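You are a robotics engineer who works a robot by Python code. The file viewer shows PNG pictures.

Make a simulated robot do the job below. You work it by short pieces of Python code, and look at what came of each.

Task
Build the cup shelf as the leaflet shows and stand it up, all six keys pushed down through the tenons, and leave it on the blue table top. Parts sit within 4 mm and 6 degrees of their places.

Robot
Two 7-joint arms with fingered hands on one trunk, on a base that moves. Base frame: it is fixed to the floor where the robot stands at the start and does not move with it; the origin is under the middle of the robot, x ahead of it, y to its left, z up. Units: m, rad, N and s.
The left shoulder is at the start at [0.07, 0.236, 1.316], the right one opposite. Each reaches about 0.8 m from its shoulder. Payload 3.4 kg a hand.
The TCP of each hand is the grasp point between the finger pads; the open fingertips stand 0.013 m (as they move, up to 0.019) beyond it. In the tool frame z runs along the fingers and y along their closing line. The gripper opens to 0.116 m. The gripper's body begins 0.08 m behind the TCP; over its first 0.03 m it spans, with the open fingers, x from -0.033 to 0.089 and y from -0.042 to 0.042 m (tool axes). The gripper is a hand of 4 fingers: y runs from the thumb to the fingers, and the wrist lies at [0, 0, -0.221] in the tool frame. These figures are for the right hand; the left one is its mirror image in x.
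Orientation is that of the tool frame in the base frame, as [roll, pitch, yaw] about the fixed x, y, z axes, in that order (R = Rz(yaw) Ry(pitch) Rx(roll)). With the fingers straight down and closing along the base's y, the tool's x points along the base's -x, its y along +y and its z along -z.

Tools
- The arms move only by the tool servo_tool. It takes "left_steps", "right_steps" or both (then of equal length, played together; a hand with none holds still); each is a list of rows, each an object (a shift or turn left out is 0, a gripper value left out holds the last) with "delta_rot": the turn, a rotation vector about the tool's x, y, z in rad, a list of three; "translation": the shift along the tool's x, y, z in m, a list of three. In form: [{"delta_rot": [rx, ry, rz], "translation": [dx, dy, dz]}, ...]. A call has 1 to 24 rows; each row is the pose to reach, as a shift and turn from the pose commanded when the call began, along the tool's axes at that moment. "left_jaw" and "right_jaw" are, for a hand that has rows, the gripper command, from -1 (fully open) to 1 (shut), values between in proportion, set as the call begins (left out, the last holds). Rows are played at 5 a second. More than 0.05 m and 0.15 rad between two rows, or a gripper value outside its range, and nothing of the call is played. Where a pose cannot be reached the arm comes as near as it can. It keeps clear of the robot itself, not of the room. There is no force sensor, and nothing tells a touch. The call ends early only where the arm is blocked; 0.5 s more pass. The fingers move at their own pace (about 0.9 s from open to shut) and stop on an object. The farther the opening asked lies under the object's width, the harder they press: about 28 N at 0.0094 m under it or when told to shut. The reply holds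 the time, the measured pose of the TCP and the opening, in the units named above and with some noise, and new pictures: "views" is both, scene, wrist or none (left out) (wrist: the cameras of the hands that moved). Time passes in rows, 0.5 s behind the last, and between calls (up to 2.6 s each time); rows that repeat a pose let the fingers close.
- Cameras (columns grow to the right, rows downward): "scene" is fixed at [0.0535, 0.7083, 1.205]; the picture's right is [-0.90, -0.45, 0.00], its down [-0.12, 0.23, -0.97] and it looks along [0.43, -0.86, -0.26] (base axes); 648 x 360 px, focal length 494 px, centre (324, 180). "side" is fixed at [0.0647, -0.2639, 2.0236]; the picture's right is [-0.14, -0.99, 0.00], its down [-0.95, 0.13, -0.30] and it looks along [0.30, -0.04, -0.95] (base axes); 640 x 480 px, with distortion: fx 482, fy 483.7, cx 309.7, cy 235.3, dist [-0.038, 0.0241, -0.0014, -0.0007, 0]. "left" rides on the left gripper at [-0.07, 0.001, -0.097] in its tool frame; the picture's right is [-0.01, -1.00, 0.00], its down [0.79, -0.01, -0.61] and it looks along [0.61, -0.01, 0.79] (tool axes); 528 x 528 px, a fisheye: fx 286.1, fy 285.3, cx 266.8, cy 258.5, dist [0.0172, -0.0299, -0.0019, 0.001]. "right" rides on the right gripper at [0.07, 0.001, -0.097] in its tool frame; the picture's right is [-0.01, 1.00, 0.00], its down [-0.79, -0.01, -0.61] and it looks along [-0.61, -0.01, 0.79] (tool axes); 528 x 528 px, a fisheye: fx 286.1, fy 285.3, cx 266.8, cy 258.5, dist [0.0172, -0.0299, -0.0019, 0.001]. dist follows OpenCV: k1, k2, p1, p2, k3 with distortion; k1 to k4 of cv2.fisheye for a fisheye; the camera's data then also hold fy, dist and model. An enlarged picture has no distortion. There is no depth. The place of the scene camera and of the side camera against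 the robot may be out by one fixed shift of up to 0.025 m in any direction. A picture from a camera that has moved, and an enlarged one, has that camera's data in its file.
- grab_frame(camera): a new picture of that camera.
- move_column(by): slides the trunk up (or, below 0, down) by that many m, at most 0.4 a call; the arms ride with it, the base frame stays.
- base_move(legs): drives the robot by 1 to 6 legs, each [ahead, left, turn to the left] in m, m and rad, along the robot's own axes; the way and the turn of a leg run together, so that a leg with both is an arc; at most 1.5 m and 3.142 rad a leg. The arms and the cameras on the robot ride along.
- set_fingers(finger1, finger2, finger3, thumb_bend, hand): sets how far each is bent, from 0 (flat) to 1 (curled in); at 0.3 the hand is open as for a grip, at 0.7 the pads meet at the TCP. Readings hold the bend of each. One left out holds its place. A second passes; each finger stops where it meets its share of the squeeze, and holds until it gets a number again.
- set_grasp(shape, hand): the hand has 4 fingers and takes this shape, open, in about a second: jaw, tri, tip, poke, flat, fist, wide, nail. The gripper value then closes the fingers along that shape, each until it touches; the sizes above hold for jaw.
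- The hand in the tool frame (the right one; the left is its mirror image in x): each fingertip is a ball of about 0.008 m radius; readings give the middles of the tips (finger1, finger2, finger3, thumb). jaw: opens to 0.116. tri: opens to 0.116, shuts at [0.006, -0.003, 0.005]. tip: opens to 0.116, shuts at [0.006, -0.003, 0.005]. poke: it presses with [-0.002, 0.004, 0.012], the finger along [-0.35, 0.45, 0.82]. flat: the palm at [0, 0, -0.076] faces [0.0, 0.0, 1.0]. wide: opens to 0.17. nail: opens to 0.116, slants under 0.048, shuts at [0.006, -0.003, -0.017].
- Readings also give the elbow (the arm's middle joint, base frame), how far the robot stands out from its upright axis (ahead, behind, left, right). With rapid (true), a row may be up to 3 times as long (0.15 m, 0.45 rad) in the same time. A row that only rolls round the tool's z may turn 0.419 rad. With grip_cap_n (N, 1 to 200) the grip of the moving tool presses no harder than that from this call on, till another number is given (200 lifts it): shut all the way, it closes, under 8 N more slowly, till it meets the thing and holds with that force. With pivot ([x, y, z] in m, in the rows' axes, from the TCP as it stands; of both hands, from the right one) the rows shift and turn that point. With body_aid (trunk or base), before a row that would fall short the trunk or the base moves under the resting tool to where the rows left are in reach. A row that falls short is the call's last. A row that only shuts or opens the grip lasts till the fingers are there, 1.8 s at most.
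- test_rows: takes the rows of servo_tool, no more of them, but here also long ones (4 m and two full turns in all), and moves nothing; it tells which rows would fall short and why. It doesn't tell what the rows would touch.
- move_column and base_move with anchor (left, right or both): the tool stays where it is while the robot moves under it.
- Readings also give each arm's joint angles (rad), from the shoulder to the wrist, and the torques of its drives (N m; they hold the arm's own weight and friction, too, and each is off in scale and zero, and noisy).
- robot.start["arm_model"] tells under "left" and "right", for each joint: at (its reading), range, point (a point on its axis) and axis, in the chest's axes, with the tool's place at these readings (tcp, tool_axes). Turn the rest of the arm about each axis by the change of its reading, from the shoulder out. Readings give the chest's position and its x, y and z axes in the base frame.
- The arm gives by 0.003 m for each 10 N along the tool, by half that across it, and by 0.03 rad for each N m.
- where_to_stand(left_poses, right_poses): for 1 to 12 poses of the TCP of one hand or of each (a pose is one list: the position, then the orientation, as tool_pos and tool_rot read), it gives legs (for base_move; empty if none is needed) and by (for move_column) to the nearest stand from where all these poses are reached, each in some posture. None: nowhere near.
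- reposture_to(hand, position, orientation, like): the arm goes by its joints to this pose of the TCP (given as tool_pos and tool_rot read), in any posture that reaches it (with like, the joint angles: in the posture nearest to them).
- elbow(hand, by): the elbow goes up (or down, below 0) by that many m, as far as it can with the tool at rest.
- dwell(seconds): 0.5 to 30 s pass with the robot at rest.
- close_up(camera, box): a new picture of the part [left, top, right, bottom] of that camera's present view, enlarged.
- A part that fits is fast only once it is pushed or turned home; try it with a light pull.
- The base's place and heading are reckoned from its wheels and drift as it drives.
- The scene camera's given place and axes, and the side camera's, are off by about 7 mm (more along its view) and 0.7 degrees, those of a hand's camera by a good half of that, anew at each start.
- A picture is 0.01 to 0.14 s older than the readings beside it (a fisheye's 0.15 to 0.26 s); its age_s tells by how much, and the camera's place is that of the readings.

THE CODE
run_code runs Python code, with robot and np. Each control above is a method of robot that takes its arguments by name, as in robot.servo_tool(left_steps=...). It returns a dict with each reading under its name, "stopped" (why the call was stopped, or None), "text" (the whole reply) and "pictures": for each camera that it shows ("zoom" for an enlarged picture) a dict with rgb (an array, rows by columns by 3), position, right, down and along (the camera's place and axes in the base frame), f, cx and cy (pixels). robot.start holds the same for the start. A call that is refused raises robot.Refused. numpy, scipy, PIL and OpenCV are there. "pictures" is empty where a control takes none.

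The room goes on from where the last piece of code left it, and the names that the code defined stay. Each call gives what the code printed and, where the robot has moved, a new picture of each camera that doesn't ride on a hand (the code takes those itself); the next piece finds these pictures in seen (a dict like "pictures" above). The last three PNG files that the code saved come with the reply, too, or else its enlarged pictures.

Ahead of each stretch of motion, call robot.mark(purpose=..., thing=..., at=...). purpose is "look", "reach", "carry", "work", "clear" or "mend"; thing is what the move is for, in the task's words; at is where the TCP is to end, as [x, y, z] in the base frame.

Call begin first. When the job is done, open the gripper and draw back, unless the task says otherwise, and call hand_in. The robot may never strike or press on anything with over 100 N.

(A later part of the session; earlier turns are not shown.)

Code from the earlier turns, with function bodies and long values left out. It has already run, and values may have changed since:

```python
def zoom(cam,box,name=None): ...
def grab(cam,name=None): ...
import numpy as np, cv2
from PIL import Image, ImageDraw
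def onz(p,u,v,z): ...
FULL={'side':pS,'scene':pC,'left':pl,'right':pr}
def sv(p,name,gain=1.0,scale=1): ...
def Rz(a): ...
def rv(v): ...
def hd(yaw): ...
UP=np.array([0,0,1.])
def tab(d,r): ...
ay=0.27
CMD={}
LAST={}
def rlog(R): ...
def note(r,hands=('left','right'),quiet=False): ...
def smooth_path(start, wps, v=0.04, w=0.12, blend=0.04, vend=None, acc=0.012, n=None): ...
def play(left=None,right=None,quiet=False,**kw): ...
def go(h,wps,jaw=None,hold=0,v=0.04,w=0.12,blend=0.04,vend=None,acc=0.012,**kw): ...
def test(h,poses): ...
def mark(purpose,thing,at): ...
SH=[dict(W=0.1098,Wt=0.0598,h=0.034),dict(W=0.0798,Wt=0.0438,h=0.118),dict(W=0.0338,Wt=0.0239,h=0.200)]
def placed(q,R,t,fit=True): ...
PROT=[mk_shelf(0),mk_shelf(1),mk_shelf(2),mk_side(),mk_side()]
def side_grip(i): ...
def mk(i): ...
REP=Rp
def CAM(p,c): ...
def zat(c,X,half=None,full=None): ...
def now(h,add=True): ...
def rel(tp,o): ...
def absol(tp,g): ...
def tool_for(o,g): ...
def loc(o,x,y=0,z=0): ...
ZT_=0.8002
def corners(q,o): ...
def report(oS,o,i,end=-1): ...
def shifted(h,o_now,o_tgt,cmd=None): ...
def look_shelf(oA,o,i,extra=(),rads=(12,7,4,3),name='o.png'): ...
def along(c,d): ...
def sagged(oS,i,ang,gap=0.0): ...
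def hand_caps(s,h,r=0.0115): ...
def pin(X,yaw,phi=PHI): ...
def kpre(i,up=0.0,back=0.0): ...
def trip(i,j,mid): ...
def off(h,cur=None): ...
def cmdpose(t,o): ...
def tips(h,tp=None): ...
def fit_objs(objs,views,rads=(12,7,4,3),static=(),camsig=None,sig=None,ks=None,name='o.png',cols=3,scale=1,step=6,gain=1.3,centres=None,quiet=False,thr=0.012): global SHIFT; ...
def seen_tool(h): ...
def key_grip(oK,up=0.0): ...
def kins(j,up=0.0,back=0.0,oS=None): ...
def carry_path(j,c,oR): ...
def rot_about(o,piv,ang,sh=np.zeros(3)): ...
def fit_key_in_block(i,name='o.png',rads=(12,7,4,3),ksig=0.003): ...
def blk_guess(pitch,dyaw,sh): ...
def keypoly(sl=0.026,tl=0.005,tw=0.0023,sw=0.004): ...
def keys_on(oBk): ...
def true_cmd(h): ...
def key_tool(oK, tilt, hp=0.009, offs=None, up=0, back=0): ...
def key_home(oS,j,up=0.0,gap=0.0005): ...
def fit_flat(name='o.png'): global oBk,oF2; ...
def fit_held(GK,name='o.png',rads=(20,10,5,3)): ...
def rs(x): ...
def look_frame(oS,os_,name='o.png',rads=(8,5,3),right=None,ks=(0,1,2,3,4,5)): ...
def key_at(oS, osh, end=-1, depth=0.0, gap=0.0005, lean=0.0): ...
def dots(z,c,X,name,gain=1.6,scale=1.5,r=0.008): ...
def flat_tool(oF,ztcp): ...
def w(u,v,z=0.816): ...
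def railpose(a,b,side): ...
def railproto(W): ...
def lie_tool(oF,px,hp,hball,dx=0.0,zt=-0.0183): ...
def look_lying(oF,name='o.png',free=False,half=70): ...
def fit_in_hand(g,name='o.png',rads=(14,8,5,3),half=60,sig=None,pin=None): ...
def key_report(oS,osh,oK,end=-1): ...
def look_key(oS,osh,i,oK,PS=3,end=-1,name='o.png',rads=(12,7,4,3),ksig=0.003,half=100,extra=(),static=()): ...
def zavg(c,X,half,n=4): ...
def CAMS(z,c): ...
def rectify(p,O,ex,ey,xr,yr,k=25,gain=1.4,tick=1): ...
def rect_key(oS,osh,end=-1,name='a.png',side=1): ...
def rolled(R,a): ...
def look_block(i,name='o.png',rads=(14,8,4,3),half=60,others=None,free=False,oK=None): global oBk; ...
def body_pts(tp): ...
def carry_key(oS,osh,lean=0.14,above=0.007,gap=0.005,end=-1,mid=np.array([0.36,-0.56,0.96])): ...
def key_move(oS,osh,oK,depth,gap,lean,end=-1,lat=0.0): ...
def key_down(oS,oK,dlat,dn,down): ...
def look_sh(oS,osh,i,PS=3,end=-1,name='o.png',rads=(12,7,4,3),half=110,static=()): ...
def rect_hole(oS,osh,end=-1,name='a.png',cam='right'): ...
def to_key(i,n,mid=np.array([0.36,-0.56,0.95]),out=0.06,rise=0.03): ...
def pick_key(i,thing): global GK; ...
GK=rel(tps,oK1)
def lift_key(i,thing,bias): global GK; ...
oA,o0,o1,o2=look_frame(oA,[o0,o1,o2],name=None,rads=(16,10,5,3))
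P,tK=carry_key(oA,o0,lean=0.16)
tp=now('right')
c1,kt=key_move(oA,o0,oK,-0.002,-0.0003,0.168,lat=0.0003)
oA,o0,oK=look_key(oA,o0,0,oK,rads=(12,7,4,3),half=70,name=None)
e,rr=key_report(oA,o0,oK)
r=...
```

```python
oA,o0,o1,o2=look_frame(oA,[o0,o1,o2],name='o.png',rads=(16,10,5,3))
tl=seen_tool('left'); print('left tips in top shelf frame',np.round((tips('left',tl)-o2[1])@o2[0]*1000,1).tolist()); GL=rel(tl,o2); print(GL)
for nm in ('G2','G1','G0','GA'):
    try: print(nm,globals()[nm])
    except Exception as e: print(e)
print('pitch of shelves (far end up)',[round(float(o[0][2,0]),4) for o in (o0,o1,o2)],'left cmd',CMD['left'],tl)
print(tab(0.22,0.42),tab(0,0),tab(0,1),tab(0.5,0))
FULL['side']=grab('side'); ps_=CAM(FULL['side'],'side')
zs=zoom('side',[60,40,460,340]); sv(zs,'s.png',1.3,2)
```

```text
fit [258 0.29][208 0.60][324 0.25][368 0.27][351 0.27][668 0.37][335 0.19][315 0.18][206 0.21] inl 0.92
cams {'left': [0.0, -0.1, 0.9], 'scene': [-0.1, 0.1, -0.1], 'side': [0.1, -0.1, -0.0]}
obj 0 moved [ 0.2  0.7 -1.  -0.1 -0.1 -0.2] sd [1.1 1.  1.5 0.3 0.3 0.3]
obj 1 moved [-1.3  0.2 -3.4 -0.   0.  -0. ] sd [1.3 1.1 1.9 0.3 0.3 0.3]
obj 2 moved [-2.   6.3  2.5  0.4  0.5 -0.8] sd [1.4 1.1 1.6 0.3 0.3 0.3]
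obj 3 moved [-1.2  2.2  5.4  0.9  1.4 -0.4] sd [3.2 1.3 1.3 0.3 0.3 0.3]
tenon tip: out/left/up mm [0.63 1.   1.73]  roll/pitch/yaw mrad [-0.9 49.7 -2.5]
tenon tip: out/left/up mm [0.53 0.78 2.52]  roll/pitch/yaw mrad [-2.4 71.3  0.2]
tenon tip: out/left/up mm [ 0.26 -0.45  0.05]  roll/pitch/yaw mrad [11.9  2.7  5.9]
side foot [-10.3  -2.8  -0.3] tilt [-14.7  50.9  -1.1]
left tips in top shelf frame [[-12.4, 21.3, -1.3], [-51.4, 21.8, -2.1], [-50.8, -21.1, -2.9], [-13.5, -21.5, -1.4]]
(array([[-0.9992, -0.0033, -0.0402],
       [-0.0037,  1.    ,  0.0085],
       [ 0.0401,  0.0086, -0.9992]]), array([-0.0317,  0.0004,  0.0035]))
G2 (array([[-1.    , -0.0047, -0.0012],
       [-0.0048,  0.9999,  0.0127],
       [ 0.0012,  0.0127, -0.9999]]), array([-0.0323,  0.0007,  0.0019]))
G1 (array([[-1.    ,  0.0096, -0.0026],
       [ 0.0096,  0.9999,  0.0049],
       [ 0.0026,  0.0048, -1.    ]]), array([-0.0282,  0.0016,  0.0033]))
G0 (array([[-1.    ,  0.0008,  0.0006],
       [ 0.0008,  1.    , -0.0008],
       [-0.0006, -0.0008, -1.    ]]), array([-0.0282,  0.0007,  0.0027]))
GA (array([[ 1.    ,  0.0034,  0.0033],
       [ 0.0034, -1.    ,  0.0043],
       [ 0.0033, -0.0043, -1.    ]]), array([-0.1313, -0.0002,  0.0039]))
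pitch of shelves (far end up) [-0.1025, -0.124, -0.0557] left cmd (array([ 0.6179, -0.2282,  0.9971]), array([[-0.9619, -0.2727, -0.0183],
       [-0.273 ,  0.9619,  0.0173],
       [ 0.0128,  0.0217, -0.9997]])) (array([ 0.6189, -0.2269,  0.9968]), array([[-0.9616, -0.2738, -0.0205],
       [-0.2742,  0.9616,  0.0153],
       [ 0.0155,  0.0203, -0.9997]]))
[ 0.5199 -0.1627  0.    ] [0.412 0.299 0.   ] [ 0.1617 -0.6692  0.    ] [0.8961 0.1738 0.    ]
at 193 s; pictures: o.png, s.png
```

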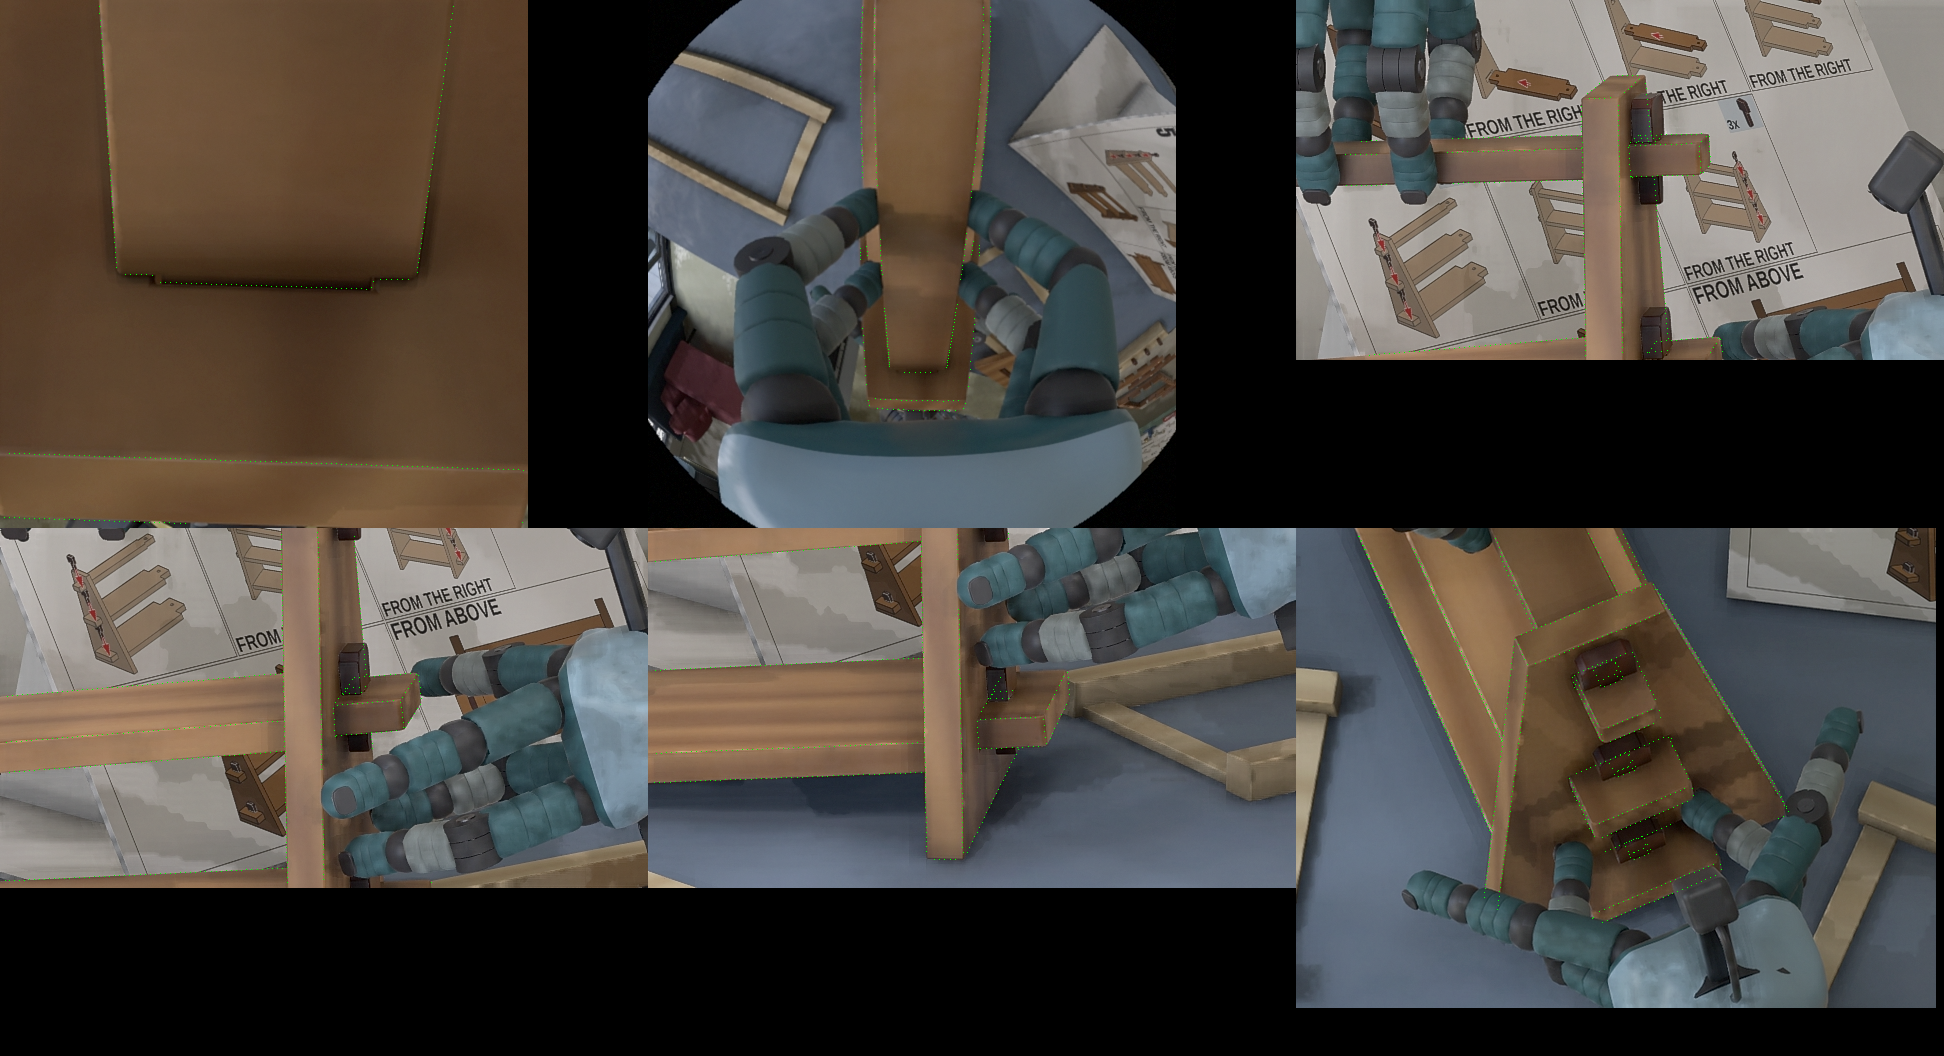

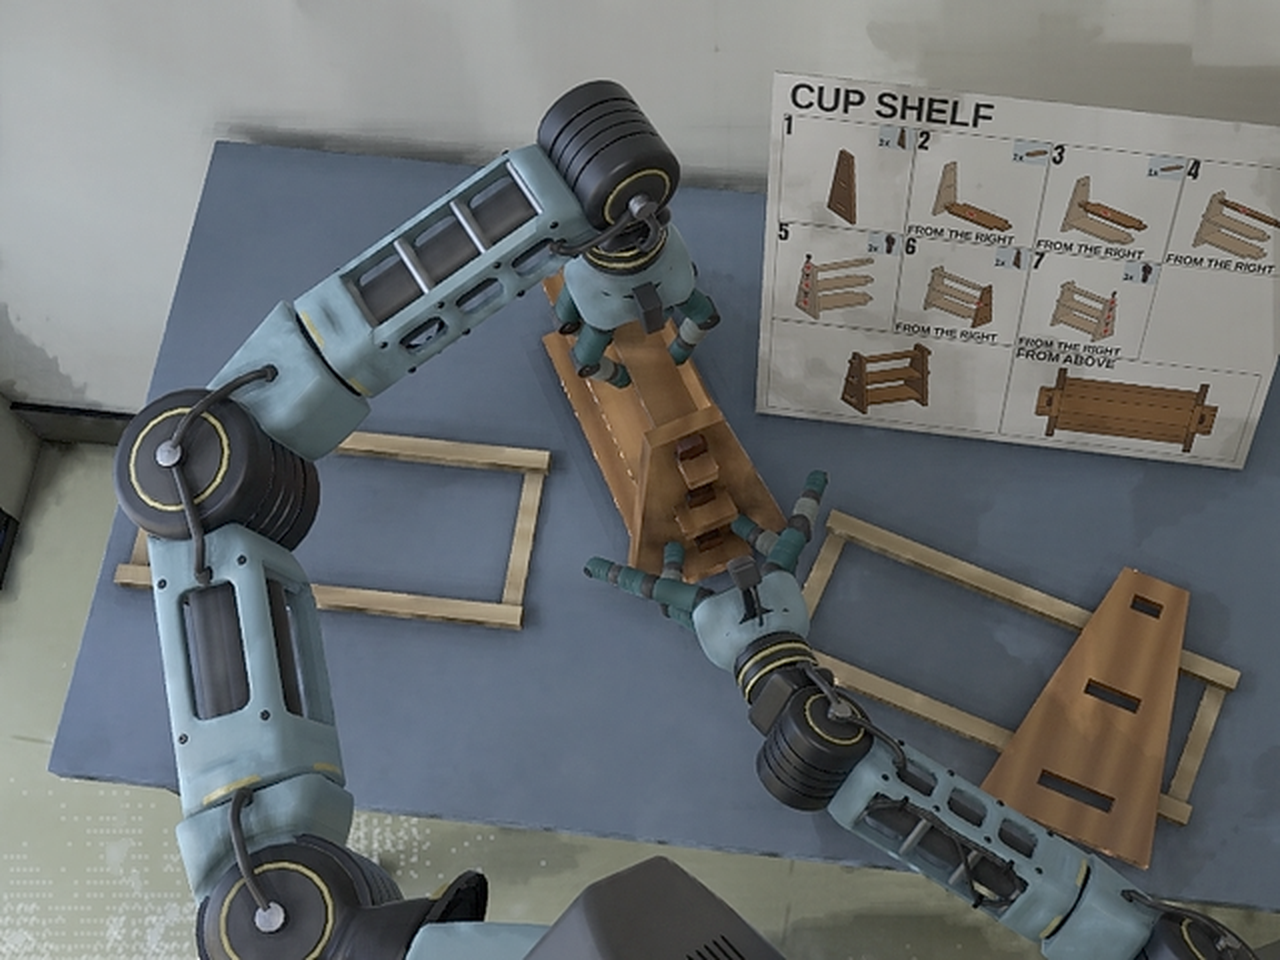

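```python
pz2=CAM(zs,'side')
def wz(u,v,z): return onz(pz2,u/2,v/2,z)
SR=[wz(549,452,0.816),wz(521,607,0.816),wz(116,566,0.816)]; print('shelf rack',np.round(SR,3))
print('leaflet',np.round([wz(756,412,0.8),wz(1243,468,0.8),wz(776,72,1.065)],3),'table far',np.round([wz(217,142,0.8),wz(760,192,0.8)],3),'near',np.round([wz(50,772,0.8),wz(900,868,0.8)],3))
print('side rack',np.round([wz(833,512,0.816),wz(812,650,0.816)],3))
def hang_from_top(ot,a_top=-0.072,a_low=0.072):
    # side A and lower shelves hanging from the top shelf
    R,t=ot; piv=loc(ot,-0.122); Rs=rv(R[:,1]*(-a_top))@R
    oS=(np.c_[Rs[:,2],np.cross(-Rs[:,0],Rs[:,2]),-Rs[:,0]],piv-Rs[:,2]*0.200)
    return oS,sagged(oS,0,a_low),sagged(oS,1,a_low),ot
def top_at(Gxy,yaw,pitch,foot):
    R=Rz(yaw)@rv(np.array([0,-pitch,0])); ot=(R,np.r_[Gxy,1.0]-R@np.array([-0.032,0,0])); oS=hang_from_top(ot)[0]
    return R,ot[1]+UP*(ZT_+foot-corners(PROT[3],oS)[:,2].min())
def seg_d(X,a,b):
    a=np.array(a);b=np.array(b); s=np.clip((X-a)@(b-a)/((b-a)@(b-a)),0,1); return np.linalg.norm(X-(a+s[:,None]*(b-a)),axis=1)
def outline(objs):
    out=[]
    for q,o in objs:
        E=placed(q,*o).edges()
        out+=[E[:,0]+s*(E[:,1]-E[:,0]) for s in np.linspace(0,1,6)]
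    return np.concatenate(out)
yawN=np.arctan2(o2[0][1,0],o2[0][0,0]); Gn=loc(o2,-0.032)[:2]; print(yawN,Gn)
oL=(CMD['left'][0]-tl[0],tl[1].T@CMD['left'][1])
def Lcmd(ot): return cmdpose(tool_for(ot,GL),oL)
LIFT=top_at(Gn+np.array([-0.004,0.006]),yawN,0.072,0.028)
FB=np.array([0.500,-0.185]); Gf=FB+0.154*hd(ay)[:2]
def turn_path(N=24,tot=2.9):
    s=np.r_[0,np.cumsum(np.minimum(1,np.minimum((np.arange(N)+0.5)/4.5,(N-np.arange(N)-0.5)/3.5)))]; s=s[1:]/s[-1]
    tt=np.arange(1,N+1)/N; sm=lambda x:np.clip(x,0,1)**2*(3-2*np.clip(x,0,1)); G0_=Gn+np.array([-0.004,0.006]); Gt=np.array([0.585,-0.125])
    return [top_at(G0_+(Gt-G0_)*sm(t/0.36)+(Gf-Gt)*0.75*sm((t-0.6)/0.4),yawN+tot*a,0.072,0.028) for t,a in zip(tt,s)]
TP=turn_path(); q=np.array(LAST['left_joint angles'])
for k,ot in enumerate(TP):
    H_=hang_from_top(ot); X=outline(zip([PROT[3],PROT[0],PROT[1],PROT[2]],H_))
    dl=min(seg_d(X[:,:2],(0.644,-0.305),(0.83,-0.355)).min(),seg_d(X[:,:2],(0.644,-0.305),(0.532,-0.71)).min())
    if k%2==1: print(k,'leaflet',round(dl,3),'low',np.round([corners(PROT[3],H_[0])[:,2].min()-ZT_,corners(PROT[0],H_[1])[:,2].min()-ZT_],3),'top end',np.round(loc(ot,0.155),3))
Pl=[Lcmd(LIFT)]+[Lcmd(o) for o in TP[1::2]]+[Lcmd(top_at(Gf,ay+np.pi,0.15,0.002))]
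def rows_of(h,poses,start=None):
    p0,R0=start or CMD[h]; out=[]; prev=np.zeros(3)
    for p,R in poses:
        w_=rlog(R0.T@R); a=np.linalg.norm(w_)
        if a>2.0:
            w2=w_*(1-2*np.pi/a)
            if np.linalg.norm(w2-prev)<np.linalg.norm(w_-prev): w_=w2
        prev=w_; out.append(dict(translation=[float(x) for x in R0.T@(p-p0)],delta_rot=[float(x) for x in w_]))
    return out
r=test('left',Pl); print(LAST['left_elbow'],LAST['chest position'])
```

```text
shelf rack [[ 0.626 -0.132  0.816]
 [ 0.491 -0.095  0.816]
 [ 0.578  0.233  0.816]]
leaflet [[ 0.644 -0.312  0.8  ]
 [ 0.529 -0.718  0.8  ]
 [ 0.786 -0.354  1.065]] table far [[ 0.991  0.141  0.8  ]
 [ 0.863 -0.347  0.8  ]] near [[ 0.415  0.295  0.8  ]
 [ 0.235 -0.368  0.8  ]]
side rack [[ 0.535 -0.362  0.816]
 [ 0.419 -0.326  0.816]]
0.27489541133675327 [ 0.6185 -0.2265]
1 leaflet 0.049 low [0.028 0.037] top end [ 0.786 -0.145  1.048]
3 leaflet 0.077 low [0.028 0.037] top end [ 0.762 -0.083  1.048]
5 leaflet 0.075 low [0.028 0.037] top end [ 0.719 -0.01   1.048]
7 leaflet 0.071 low [0.028 0.037] top end [0.668 0.041 1.048]
9 leaflet 0.073 low [0.028 0.037] top end [0.617 0.059 1.048]
11 leaflet 0.064 low [0.028 0.037] top end [0.563 0.06  1.048]
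13 leaflet 0.066 low [0.028 0.037] top end [0.511 0.046 1.048]
15 leaflet 0.066 low [0.028 0.037] top end [0.469 0.017 1.048]
17 leaflet 0.062 low [0.028 0.037] top end [ 0.445 -0.026  1.048]
19 leaflet 0.082 low [0.028 0.037] top end [ 0.436 -0.079  1.048]
21 leaflet 0.105 low [0.028 0.037] top end [ 0.441 -0.128  1.048]
23 leaflet 0.112 low [0.028 0.037] top end [ 0.446 -0.145  1.048]
every row is in reach
left fingertips at the last pose, as now bent (base frame): [[0.634, -0.171, 1.018], [0.67, -0.161, 1.011], [0.659, -0.12, 1.01], [0.624, -0.13, 1.017]]
[0.4727, 0.0295, 1.1596] [0.0279, -0.1787, 1.1477]
at 193 s; pictures: scene, side
```

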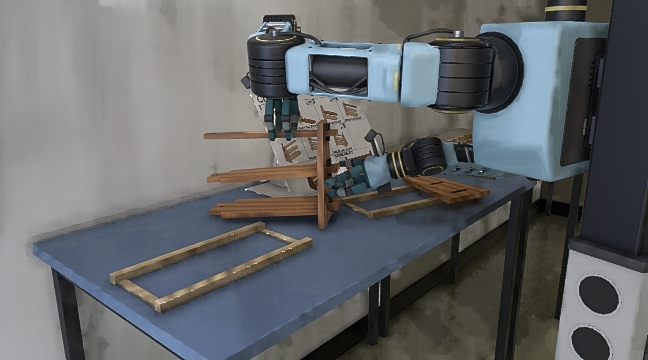

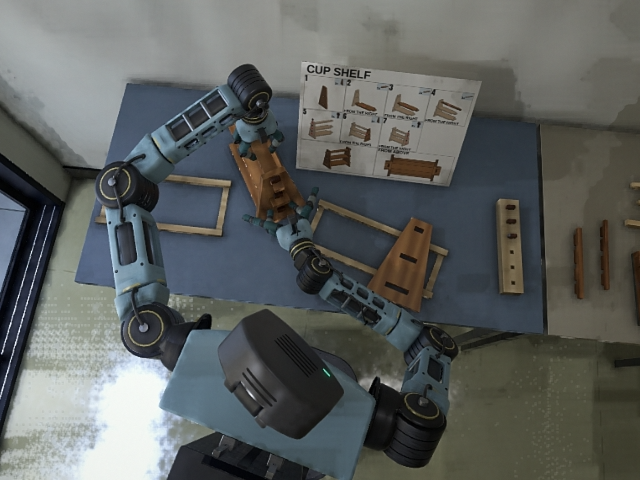

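```python
FULL['side']=grab('side')
vs=[('side',zat('side',loc(REP[4],0.11),half=70)),('scene',zat('scene',loc(REP[4],0.11),half=70))]
oB,=fit_objs([(PROT[4],REP[4])],vs,rads=(8,5,3),name=None,sig=[np.array([0.002,0.002,0.02,0.003,0.003,0.0005])]); REP[4]=oB
gB=side_grip(4); gB=(gB[0]+UP*0.004,gB[1]); hovB=(gB[0]+UP*0.045,gB[1]); print(gB, REP[4])
c0=CMD['right']; n=oA[0][:,2]; dR=rlog(hovB[1]@c0[1].T)
wps=[(c0[0]+n*0.07+UP*0.025,rv(dR*0.05)@c0[1]),(np.array([0.37,-0.47,0.95]),rv(dR*0.7)@c0[1]),hovB]
PR=smooth_path(c0,wps,v=0.036,w=0.11,blend=[0.04,0.08],vend=0.5); print(len(PR)); r=test('right',PR)
piv=loc(o2,-0.122); Rd=rv(-o2[0][:,1]*(0.025-o2[0][2,0])); ot1=(Rd@o2[0],Rd@(o2[1]-piv)+piv+UP*0.001)
PL=[CMD['left']]*4+smooth_path(CMD['left'],[Lcmd(ot1),Lcmd(LIFT)],v=0.006,w=0.02,blend=0.008,acc=0.002); print(len(PL)); r2=test('left',PL[:24])
if 'every row is in reach' in r['text'] and 'every row is in reach' in r2['text'] and max(len(PL),len(PR))<=23:
    mark('carry','half-built shelf, lifted to turn it round',PL[-1][0])
    N=max(len(PL),len(PR))+1
    r=play(left=PL+[PL[-1]]*(N-len(PL)),right=PR,right_jaw=-1); print(r['right_fingertips'],r['left_fingertips'],r['left_elbow'])
```

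```text
fit [320 0.15][258 0.11] inl 0.97
cams {'side': [-0.0, -0.0, 0.0], 'scene': [0.0, 0.0, -0.0]}
obj 0 moved [-0.2 -0.5 -0.4  0.1 -0.  -0. ] sd [1.4 1.3 1.6 0.2 0.2 0.2]
(array([ 0.3508, -0.5629,  0.8271]), array([[ 0.8473, -0.5311, -0.    ],
       [-0.5311, -0.8473, -0.    ],
       [ 0.    ,  0.    , -1.    ]])) (array([[ 0.8473,  0.5311, -0.0004],
       [-0.5311,  0.8473,  0.0004],
       [ 0.0005, -0.0001,  1.    ]]), array([ 0.2406, -0.4938,  0.823 ]))
18
every row is in reach
right fingertips at the last pose, as now bent (base frame): [[0.318, -0.651, 0.883], [0.32, -0.577, 0.867], [0.35, -0.529, 0.867], [0.416, -0.496, 0.883]]
16
every row is in reach
left fingertips at the last pose, as now bent (base frame): [[0.626, -0.196, 1.036], [0.59, -0.206, 1.031], [0.602, -0.247, 1.031], [0.637, -0.237, 1.035]]
t=197.7 left p=[ 0.614  -0.2213  1.036 ] open=0.0287 err_mm=[ 0.4  1.  -1.3] err_mrad=[ 3.  1. -0.] q= [ 1.68  0.76 -1.38  1.51 -1.63  1.85 -0.07]
t=197.7 right p=[ 0.3502 -0.5642  0.8755] open=0.1157 err_mm=[-0.6 -1.3  3.4] err_mrad=[2. 1. 2.] q= [ 0.9   0.68 -0.9   1.8   1.1  -1.86  2.5 ]
[[0.0193, 0.0662, 0.0054], [-0.0187, 0.0668, 0.0049], [-0.0197, -0.0654, 0.0051], [0.0182, -0.0662, 0.0054]] [[-0.0193, 0.0217, 0.0045], [0.0197, 0.0223, 0.0038], [0.0193, -0.0206, 0.0042], [-0.018, -0.0211, 0.0042]] [0.47, 0.0392, 1.1746]
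at 198 s; pictures: scene, side, 898_zoom.png, 899_zoom.png
```

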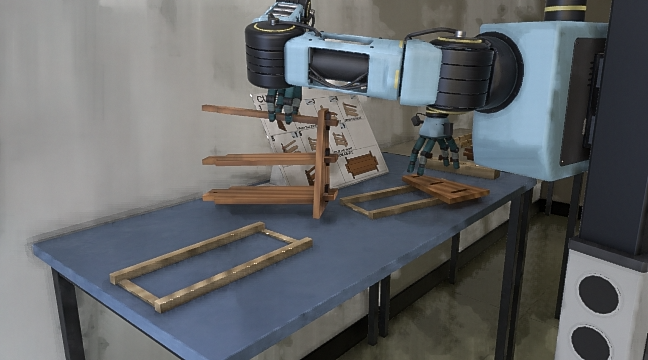

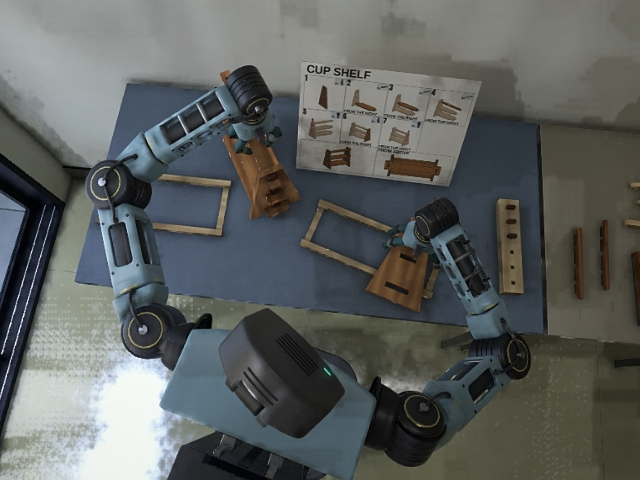

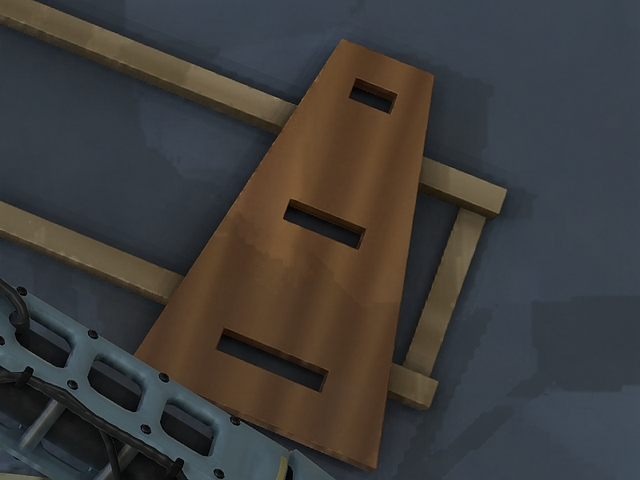

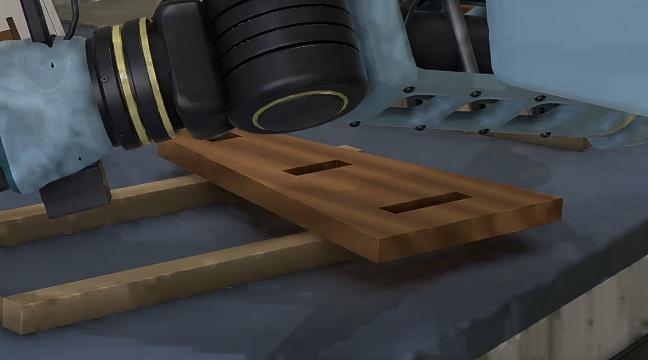

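```python
tl=now('left'); H_=hang_from_top(absol(tl,GL))
out=look_frame(H_[0],list(H_[1:]),name=None,rads=(40,25,16,10,5,3))
out=look_frame(out[0],list(out[1:]),name='o.png',rads=(16,10,5,3))
oA,o0,o1,o2=out; tl=seen_tool('left'); print('left tips in top shelf frame',np.round((tips('left',tl)-o2[1])@o2[0]*1000,1).tolist()); GL1=rel(tl,o2); print(GL1)
print('pitch',[round(float(o[0][2,0]),4) for o in (o0,o1,o2)],'low',[round(corners(q_,o)[:,2].min()-ZT_,4) for q_,o in ((PROT[3],oA),(PROT[0],o0))])
```

```text
fit [227 0.33][192 0.72][327 0.23][401 0.26][388 0.22][720 0.36][295 0.13][321 0.19][203 0.17] inl 0.93
cams {'left': [0.7, 0.4, 0.1], 'scene': [-0.1, 0.1, -0.0], 'side': [-0.0, -0.2, -0.0]}
obj 0 moved [10.3 -7.8 -2.   2.1  3.  -1.1] sd [1.1 1.  1.2 0.3 0.3 0.3]
obj 1 moved [10.1 -7.2 -6.1  2.1  2.7 -0.4] sd [1.2 1.1 1.6 0.3 0.3 0.3]
obj 2 moved [ 7.8 -8.3 -2.4  1.2  2.1 -0.4] sd [1.4 1.  1.8 0.3 0.3 0.3]
obj 3 moved [  4.5 -12.   -1.1   1.1   0.5   0.5] sd [3.  1.3 1.2 0.3 0.3 0.3]
tenon tip: out/left/up mm [0.71 0.81 2.38]  roll/pitch/yaw mrad [ 0.1 72.6 -4. ]
tenon tip: out/left/up mm [0.53 0.57 2.31]  roll/pitch/yaw mrad [-2.6 72.1 -0.4]
tenon tip: out/left/up mm [ 0.61 -0.47 -2.46]  roll/pitch/yaw mrad [ -6.7 -74.6   1.2]
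side foot [-2.7  9.8 26.5] tilt [16.6 -9.8  1.6]
fit [231 0.29][192 0.65][325 0.24][402 0.29][393 0.22][718 0.35][291 0.13][316 0.21][206 0.16] inl 0.93
cams {'left': [0.7, 0.4, 0.2], 'scene': [-0.1, 0.1, -0.0], 'side': [-0.0, -0.2, 0.0]}
obj 0 moved [-0.  -0.1  0.3 -0.   0.1 -0. ] sd [1.1 1.  1.2 0.3 0.3 0.3]
obj 1 moved [-0.1  0.  -0.3 -0.   0.1 -0. ] sd [1.2 1.1 1.6 0.3 0.3 0.3]
obj 2 moved [-0.6  0.  -1.8  0.   0.  -0. ] sd [1.4 1.  1.8 0.3 0.3 0.3]
obj 3 moved [ 0.1  0.1 -0.2 -0.  -0.1 -0. ] sd [3.  1.3 1.2 0.3 0.3 0.3]
tenon tip: out/left/up mm [0.74 0.83 2.38]  roll/pitch/yaw mrad [ 0.1 72.7 -4.7]
tenon tip: out/left/up mm [0.58 0.76 2.32]  roll/pitch/yaw mrad [-3.1 72.4 -2.6]
tenon tip: out/left/up mm [ 0.62 -0.57 -2.47]  roll/pitch/yaw mrad [ -6.5 -74.5   0.7]
side foot [-2.8  9.9 26.5] tilt [16.6 -9.9  1.9]
left tips in top shelf frame [[-12.7, 21.4, -1.4], [-51.7, 21.8, -1.8], [-51.1, -21.1, -2.5], [-13.8, -21.4, -1.5]]
(array([[-0.9996, -0.0045, -0.0272],
       [-0.0047,  1.    ,  0.007 ],
       [ 0.0272,  0.0071, -0.9996]]), array([-0.032 ,  0.0003,  0.0032]))
pitch [-0.0588, -0.0584, 0.0883] low [np.float64(0.0254), np.float64(0.0381)]
at 198 s; pictures: o.png
```

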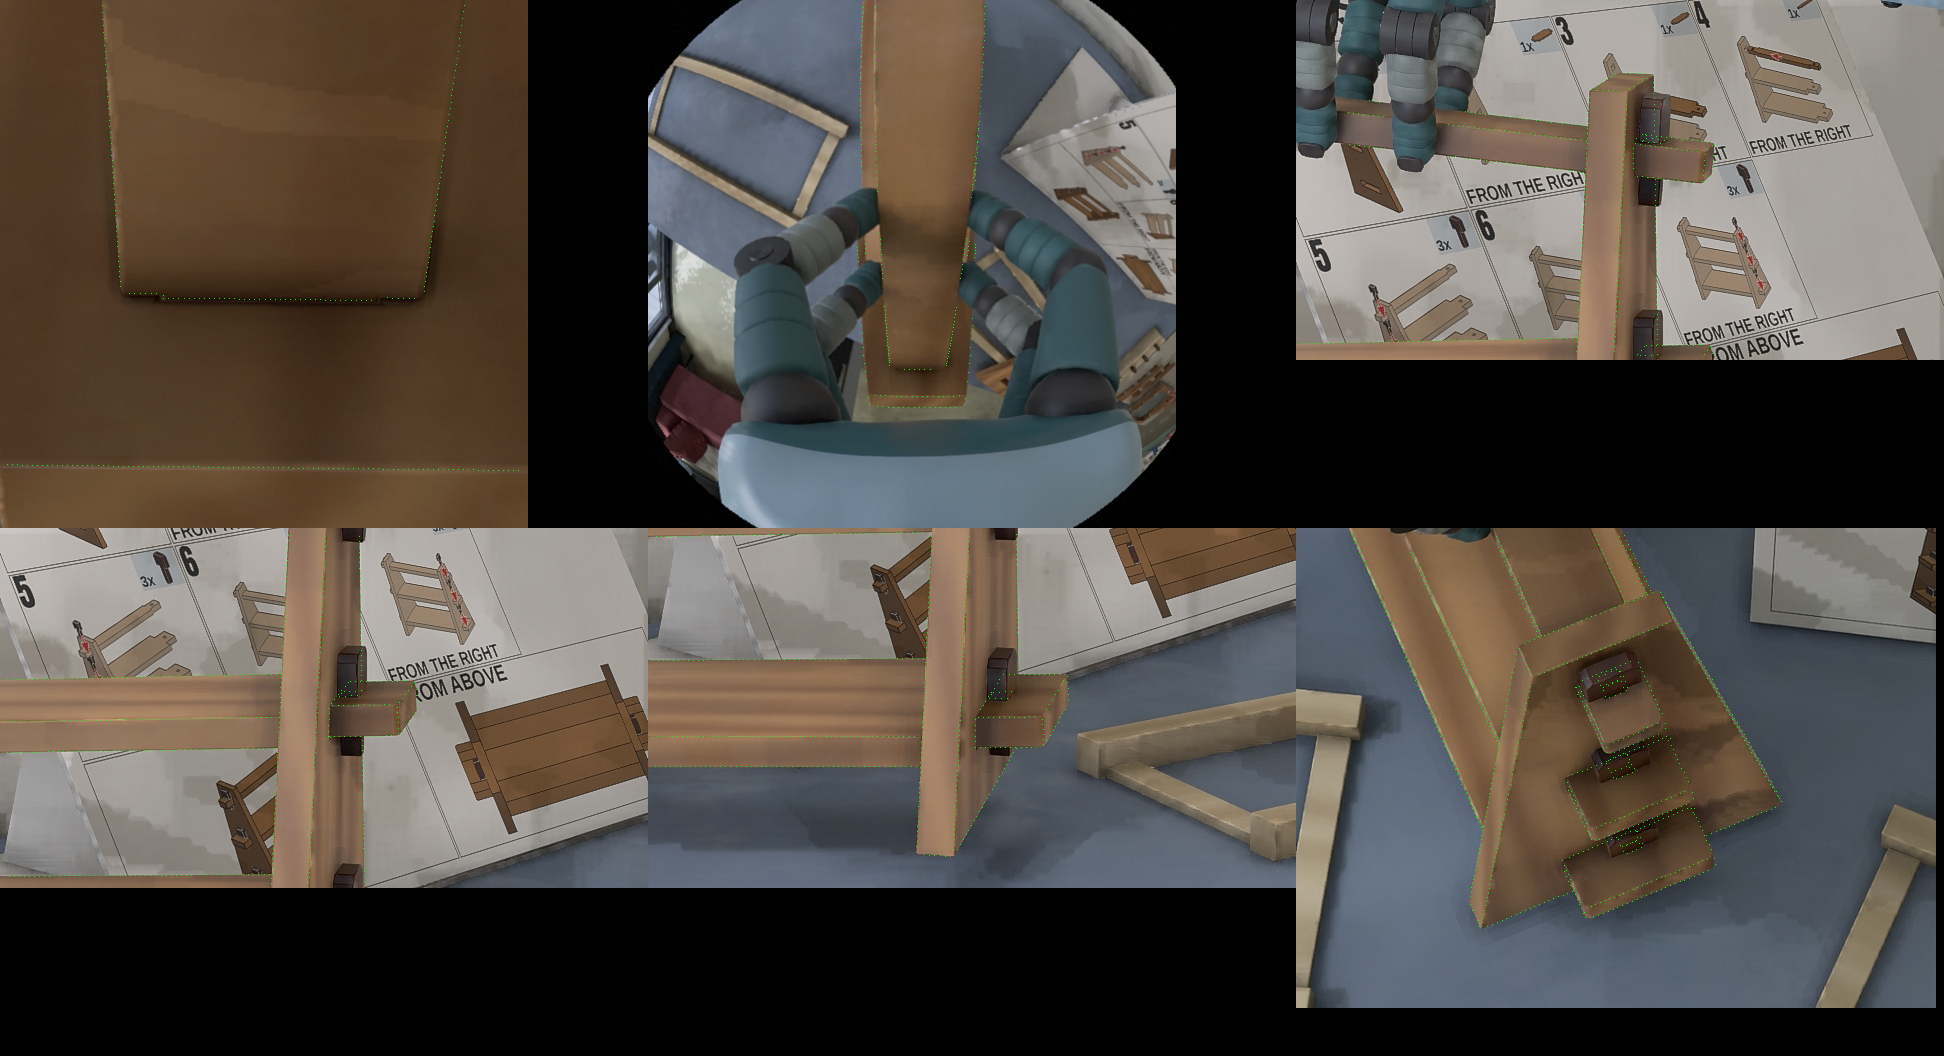

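```python
GL=GL1; oL=(CMD['left'][0]-tl[0],tl[1].T@CMD['left'][1]); Gn=loc(o2,-0.032)[:2]; yawN=np.arctan2(o2[0][1,0],o2[0][0,0])
def top_at(Gxy,yaw,pitch,foot,roll=-0.0065):
    R=Rz(yaw)@rv(np.array([0,-pitch,0])); ot=(R,np.r_[Gxy,1.0]-R@np.array([-0.032,0,0])); oS=hang_from_top(ot,-0.0745,0.0725)[0]
    return R@rv(np.array([roll,0,0])),ot[1]+UP*(ZT_+foot-corners(PROT[3],oS)[:,2].min())
AY=0.22; Gf=np.array([0.665,-0.187])
def turn_path(N=24,tot=2.86):
    s=np.r_[0,np.cumsum(np.minimum(1,np.minimum((np.arange(N)+0.5)/5,(N-np.arange(N)-0.5)/3.5)))]; s=s[1:]/s[-1]
    tt=np.arange(1,N+1)/N; sm=lambda x:np.clip(x,0,1)**2*(3-2*np.clip(x,0,1)); Gt=np.array([0.585,-0.125]); out=[]
    o_first=top_at(Gn,yawN,0.0883,0.027); dRr=rlog(o2[0]@o_first[0].T); dt=o2[1]-o_first[1]
    for t,a in zip(tt,s):
        R,p=top_at(Gn+(Gt-Gn)*sm(t/0.36)+(Gf-Gt)*0.7*sm((t-0.6)/0.4),yawN+tot*a,0.0883,0.027); f=1-sm(t/0.2); out.append((rv(dRr*f)@R,p+dt*f))
    return out
TP=turn_path(); dls=[]
for ot in TP:
    H_=hang_from_top(ot); X=outline(zip([PROT[3],PROT[0],PROT[1],PROT[2]],H_))
    dls.append(min(seg_d(X[:,:2],(0.644,-0.31),(0.83,-0.355)).min(),seg_d(X[:,:2],(0.644,-0.31),(0.532,-0.71)).min()))
print(np.round(dls,3))
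PL=[Lcmd(o) for o in TP]; rw=rows_of('left',PL); print(max(np.linalg.norm(np.subtract(a['delta_rot'],b['delta_rot'])) for a,b in zip(rw,rw[1:])),max(np.linalg.norm(np.subtract(a['translation'],b['translation'])) for a,b in zip(rw,rw[1:])))
r=test('left',PL); r=test('left',PL[1::2]+[Lcmd(top_at(Gf,AY+np.pi,0.155,0.002))])
now('right'); vs=[('right',FULL['right']),('right',zat('right',loc(REP[4],0.16),half=130)),('scene',zat('scene',loc(REP[4],0.11),half=70)),('side',zat('side',loc(REP[4],0.11),half=70))]
oB,=fit_objs([(PROT[4],REP[4])],vs,rads=(12,8,5,3),name='o.png',ks=[0,1],camsig=0.001,sig=[np.array([0.002,0.002,0.02,0.002,0.002,0.0003])]); tps=seen_tool('right'); print('tips in side B frame',np.round((tips('right',tps)-oB[1])@oB[0]*1000,1).tolist(),'seen-cmd',np.round((tps[0]-CMD['right'][0])*1000,1))
```

```text
[0.045 0.055 0.07  0.081 0.081 0.08  0.079 0.077 0.076 0.079 0.073 0.071 0.071 0.071 0.071 0.069 0.069 0.06  0.061 0.068 0.076 0.082 0.085 0.086]
0.14455153945493449 0.01722782556445748
every row is in reach
left fingertips at the last pose, as now bent (base frame): [[0.621, -0.191, 1.036], [0.659, -0.191, 1.032], [0.659, -0.148, 1.032], [0.623, -0.148, 1.036]]
every row is in reach
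left fingertips at the last pose, as now bent (base frame): [[0.651, -0.213, 1.018], [0.687, -0.205, 1.011], [0.678, -0.163, 1.011], [0.642, -0.171, 1.018]]
fit [239 0.35][268 0.25][264 0.13][257 0.13] inl 0.96
cams {'right': [0.6, -0.2, 0.7], 'scene': [0.0, 0.1, -0.0], 'side': [-0.1, -0.0, -0.0]}
obj 0 moved [ 0.  -0.1  0.4 -0.1 -0.  -0. ] sd [1.4 1.3 1.2 0.4 0.5 0.3]
tips in side B frame [[150.5, -67.9, 45.2], [112.5, -68.6, 45.8], [111.1, 63.6, 45.6], [149.0, 64.5, 45.3]] seen-cmd [-0.2 -2.   1.7]
at 198 s; pictures: scene, side, o.png
```

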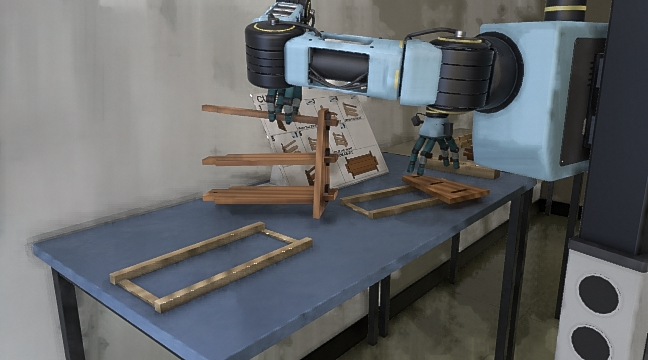

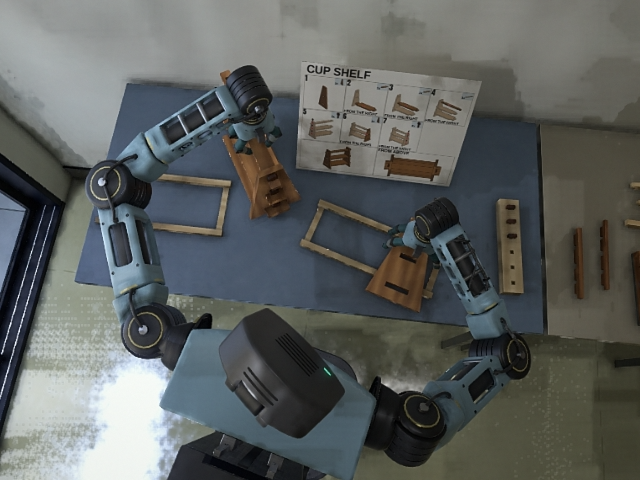

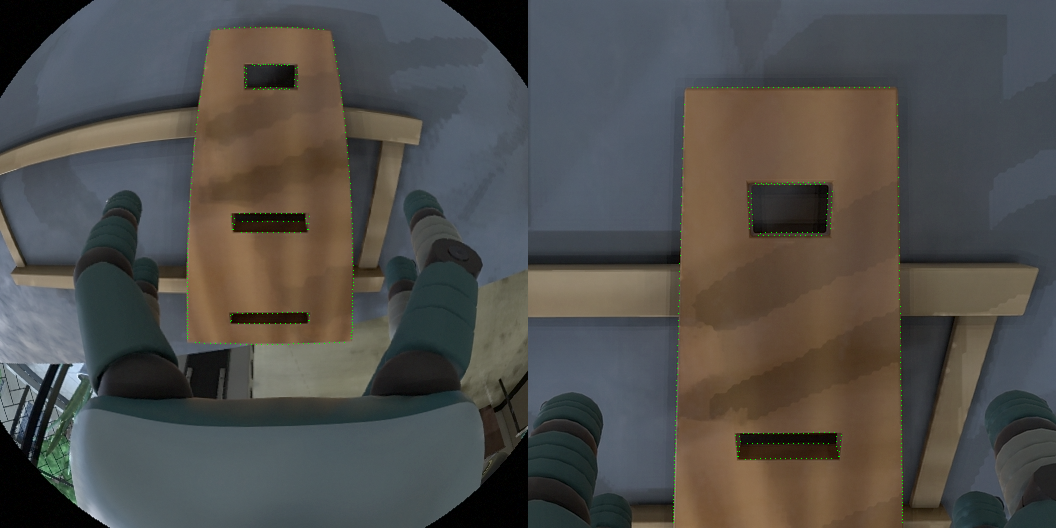

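```python
REP[4]=oB; gB=side_grip(4); gB=(gB[0]+UP*0.005,gB[1]); oR=(CMD['right'][0]-tps[0],tps[1].T@CMD['right'][1]); oR=(oR[0]*np.array([1,1,0.5]),oR[1])
cB=cmdpose(gB,oR); PR=smooth_path(CMD['right'],[cB],v=0.008,acc=0.003,vend=0.6); PR=[CMD['right']]*(22-len(PR))+PR
mark('carry','half-built shelf, turned so the free tenons face the robot',PL[-1][0])
r=play(left=PL,right=PR); print(r['left_fingertips'],r['left_elbow'])
```

```text
t=203.1 left p=[ 0.6418 -0.1682  1.0383] open=0.0287 err_mm=[0.9 0.9 0.4] err_mrad=[ 0.  3. -2.] q= [ 1.77  0.81 -1.52  1.24 -1.41  1.87  2.53]
t=203.1 right p=[ 0.3514 -0.5615  0.828 ] open=0.1157 err_mm=[ 0.5 -0.6  0.8] err_mrad=[1. 0. 5.] q= [ 0.83  0.67 -0.94  1.76  1.03 -1.76  2.47]
[[-0.0193, 0.0217, 0.0045], [0.0197, 0.0223, 0.0038], [0.0193, -0.0206, 0.0042], [-0.018, -0.0211, 0.0042]] [0.4627, 0.0567, 1.1891]
at 203 s; pictures: scene, side
```

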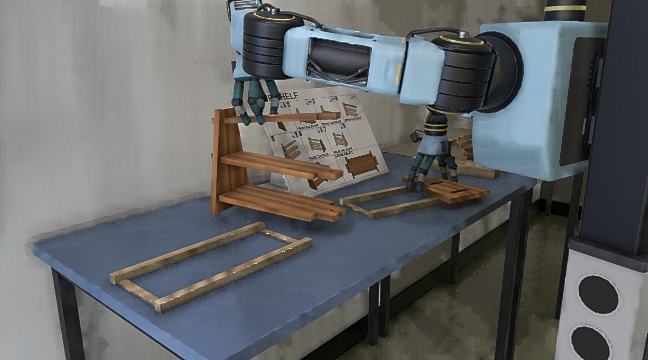

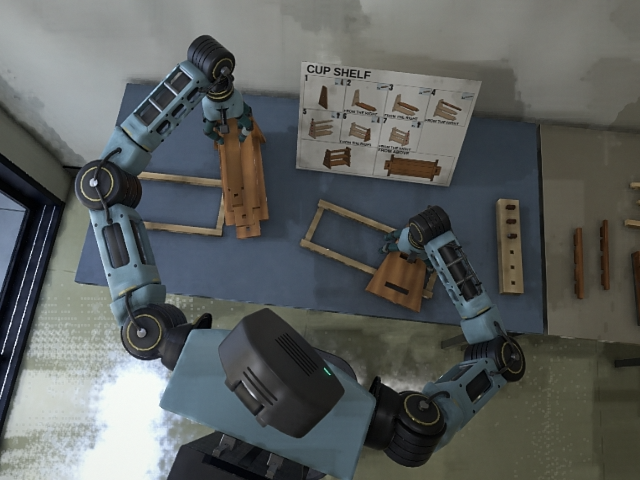

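```python
def look_frameA(oS,os_,name='o.png',rads=(16,10,5,3),extra_views=(),oB=None,ks=(0,2,3,4,5,6),quiet=True,camsig=0.0005):
    now('left')
    vs=[('left',zat('left',loc(oS,0.2,0,-0.007),half=44)),('left',FULL['left']),('scene',zat('scene',loc(oS,0.17,0,-0.02))),('scene',zat('scene',loc(oS,0.05,0,-0.02))),('side',zat('side',loc(os_[1],0.06),half=60))]+[('scene',zat('scene',loc(o,0.115))) for o in os_]+list(extra_views)
    objs=[(PROT[3],oS)]+[(PROT[i],os_[i]) for i in range(3)]; cen=[loc(oS,0.11)]+[loc(o,0.1) for o in os_]
    if oB is not None: objs.append((PROT[4],oB)); cen.append(loc(oB,0.11))
    out=fit_objs(objs,vs,rads=rads,ks=list(ks),name=name,camsig=camsig,centres=cen,quiet=quiet)
    for i in range(3): report(out[0],out[1+i],i)
    print('side A lean out',round(float(-out[0][0][2,2]),4),'roll',round(float(out[0][0][2,1]),4),'foot low mm',round((corners(PROT[3],out[0])[:,2].min()-ZT_)*1000,1),np.round(out[0][1],4))
    print('pitch',[round(float(o[0][2,0]),4) for o in out[1:4]],'tenon end heights vs nominal',[round((loc(o,0.155)[2]-ZT_-SH[i]['h'])*1000,2) for i,o in enumerate(out[1:4])])
    return out
tl=now('left'); H_=hang_from_top(absol(tl,GL),-0.0745,0.0725)
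out=look_frameA(H_[0],list(H_[1:]),name=None,rads=(30,16,10,5,3)); oA,o0,o1,o2=out
tl=seen_tool('left'); print('left tips in top shelf frame',np.round((tips('left',tl)-o2[1])@o2[0]*1000,1).tolist()); GL2=rel(tl,o2); print(GL2,'turned',rlog(GL2[0]@GL[0].T))
GL=GL2; oL=(CMD['left'][0]-tl[0],tl[1].T@CMD['left'][1])
fin=top_at(Gf,AY+np.pi,0.147,0.003); midL=top_at(Gf+np.array([-0.002,0.002]),AY+np.pi-0.01,0.135,0.018)
PL=smooth_path(CMD['left'],[Lcmd(midL),Lcmd(fin)],v=0.008,w=0.05,blend=0.012,acc=0.003,vend=0.5); print(len(PL))
mark('carry','half-built shelf, lower shelves level for the second side',PL[-1][0])
r=play(left=PL+[PL[-1]],right=[CMD['right']],right_jaw=1); print(r['right_fingertips'])
tl=now('left'); H_=hang_from_top(absol(tl,GL),-0.0745,0.0725)
out=look_frameA(H_[0],list(H_[1:]),name='o.png',rads=(30,16,10,5,3)); oA,o0,o1,o2=out
```

```text
fit [227 0.44][190 0.45][396 0.27][536 0.28][746 0.48][260 0.23][315 0.24][224 0.58] inl 0.91
cams {'left': [1.2, 1.4, 0.3], 'scene': [-0.1, 0.0, 0.0], 'side': [-0.2, -0.3, -0.1]}
tenon tip: out/left/up mm [1.32 0.55 2.14]  roll/pitch/yaw mrad [-0.8 70.2 -9.1]
tenon tip: out/left/up mm [ 1.26 -0.05  2.41]  roll/pitch/yaw mrad [-0.9 69.9 -4.4]
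tenon tip: out/left/up mm [ 0.92 -0.56 -2.07]  roll/pitch/yaw mrad [  1.8 -75.6  -4. ]
side A lean out 0.0211 roll -0.0012 foot low mm 26.2 [ 0.7278 -0.1692  0.8266]
pitch [-0.0491, -0.0488, 0.0966] tenon end heights vs nominal [np.float64(12.66), np.float64(13.02), np.float64(53.57)]
left tips in top shelf frame [[-12.8, 21.3, -1.6], [-51.8, 21.7, -1.8], [-51.2, -21.2, -1.9], [-13.9, -21.5, -1.1]]
(array([[-0.9997, -0.0039, -0.0226],
       [-0.0038,  1.    , -0.0053],
       [ 0.0226, -0.0052, -0.9997]]), array([-0.032 ,  0.0004,  0.0033])) turned [-0.0124 -0.0046 -0.0006]
9
t=205.6 left p=[ 0.6641 -0.188   1.018 ] open=0.0290 err_mm=[-0.1  0.1 -0.6] err_mrad=[-1.  1. -1.] q= [ 1.72  0.69 -1.53  1.   -1.4   1.84  2.65]
t=205.6 right p=[ 0.3515 -0.5618  0.8278] open=0.0855 err_mm=[ 0.6 -0.9  0.6] err_mrad=[2. 4. 5.] q= [ 0.83  0.67 -0.94  1.76  1.03 -1.76  2.47]
[[0.0181, 0.0479, 0.0049], [-0.0187, 0.0565, 0.0044], [-0.0194, -0.0536, 0.0048], [0.0192, -0.0473, 0.005]]
fit [221 0.51][196 0.50][445 0.22][531 0.32][765 0.34][246 0.24][300 0.31][221 0.13] inl 0.93
cams {'left': [1.0, 1.0, -0.1], 'scene': [-0.1, -0.0, 0.1], 'side': [-0.1, -0.2, -0.1]}
tenon tip: out/left/up mm [ 1.41 -0.01  2.36]  roll/pitch/yaw mrad [-5.4 69.  -7.5]
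tenon tip: out/left/up mm [1.09 0.23 2.45]  roll/pitch/yaw mrad [-4.8 68.3 -3.7]
tenon tip: out/left/up mm [ 0.69  0.71 -2.27]  roll/pitch/yaw mrad [  5.5 -77.9  -5.2]
side A lean out 0.0629 roll -0.003 foot low mm 2.1 [ 0.7391 -0.17    0.8029]
pitch [-0.006, -0.0054, 0.1404] tenon end heights vs nominal [np.float64(1.16), np.float64(1.26), np.float64(41.54)]
at 206 s; pictures: scene, side, o.png
```

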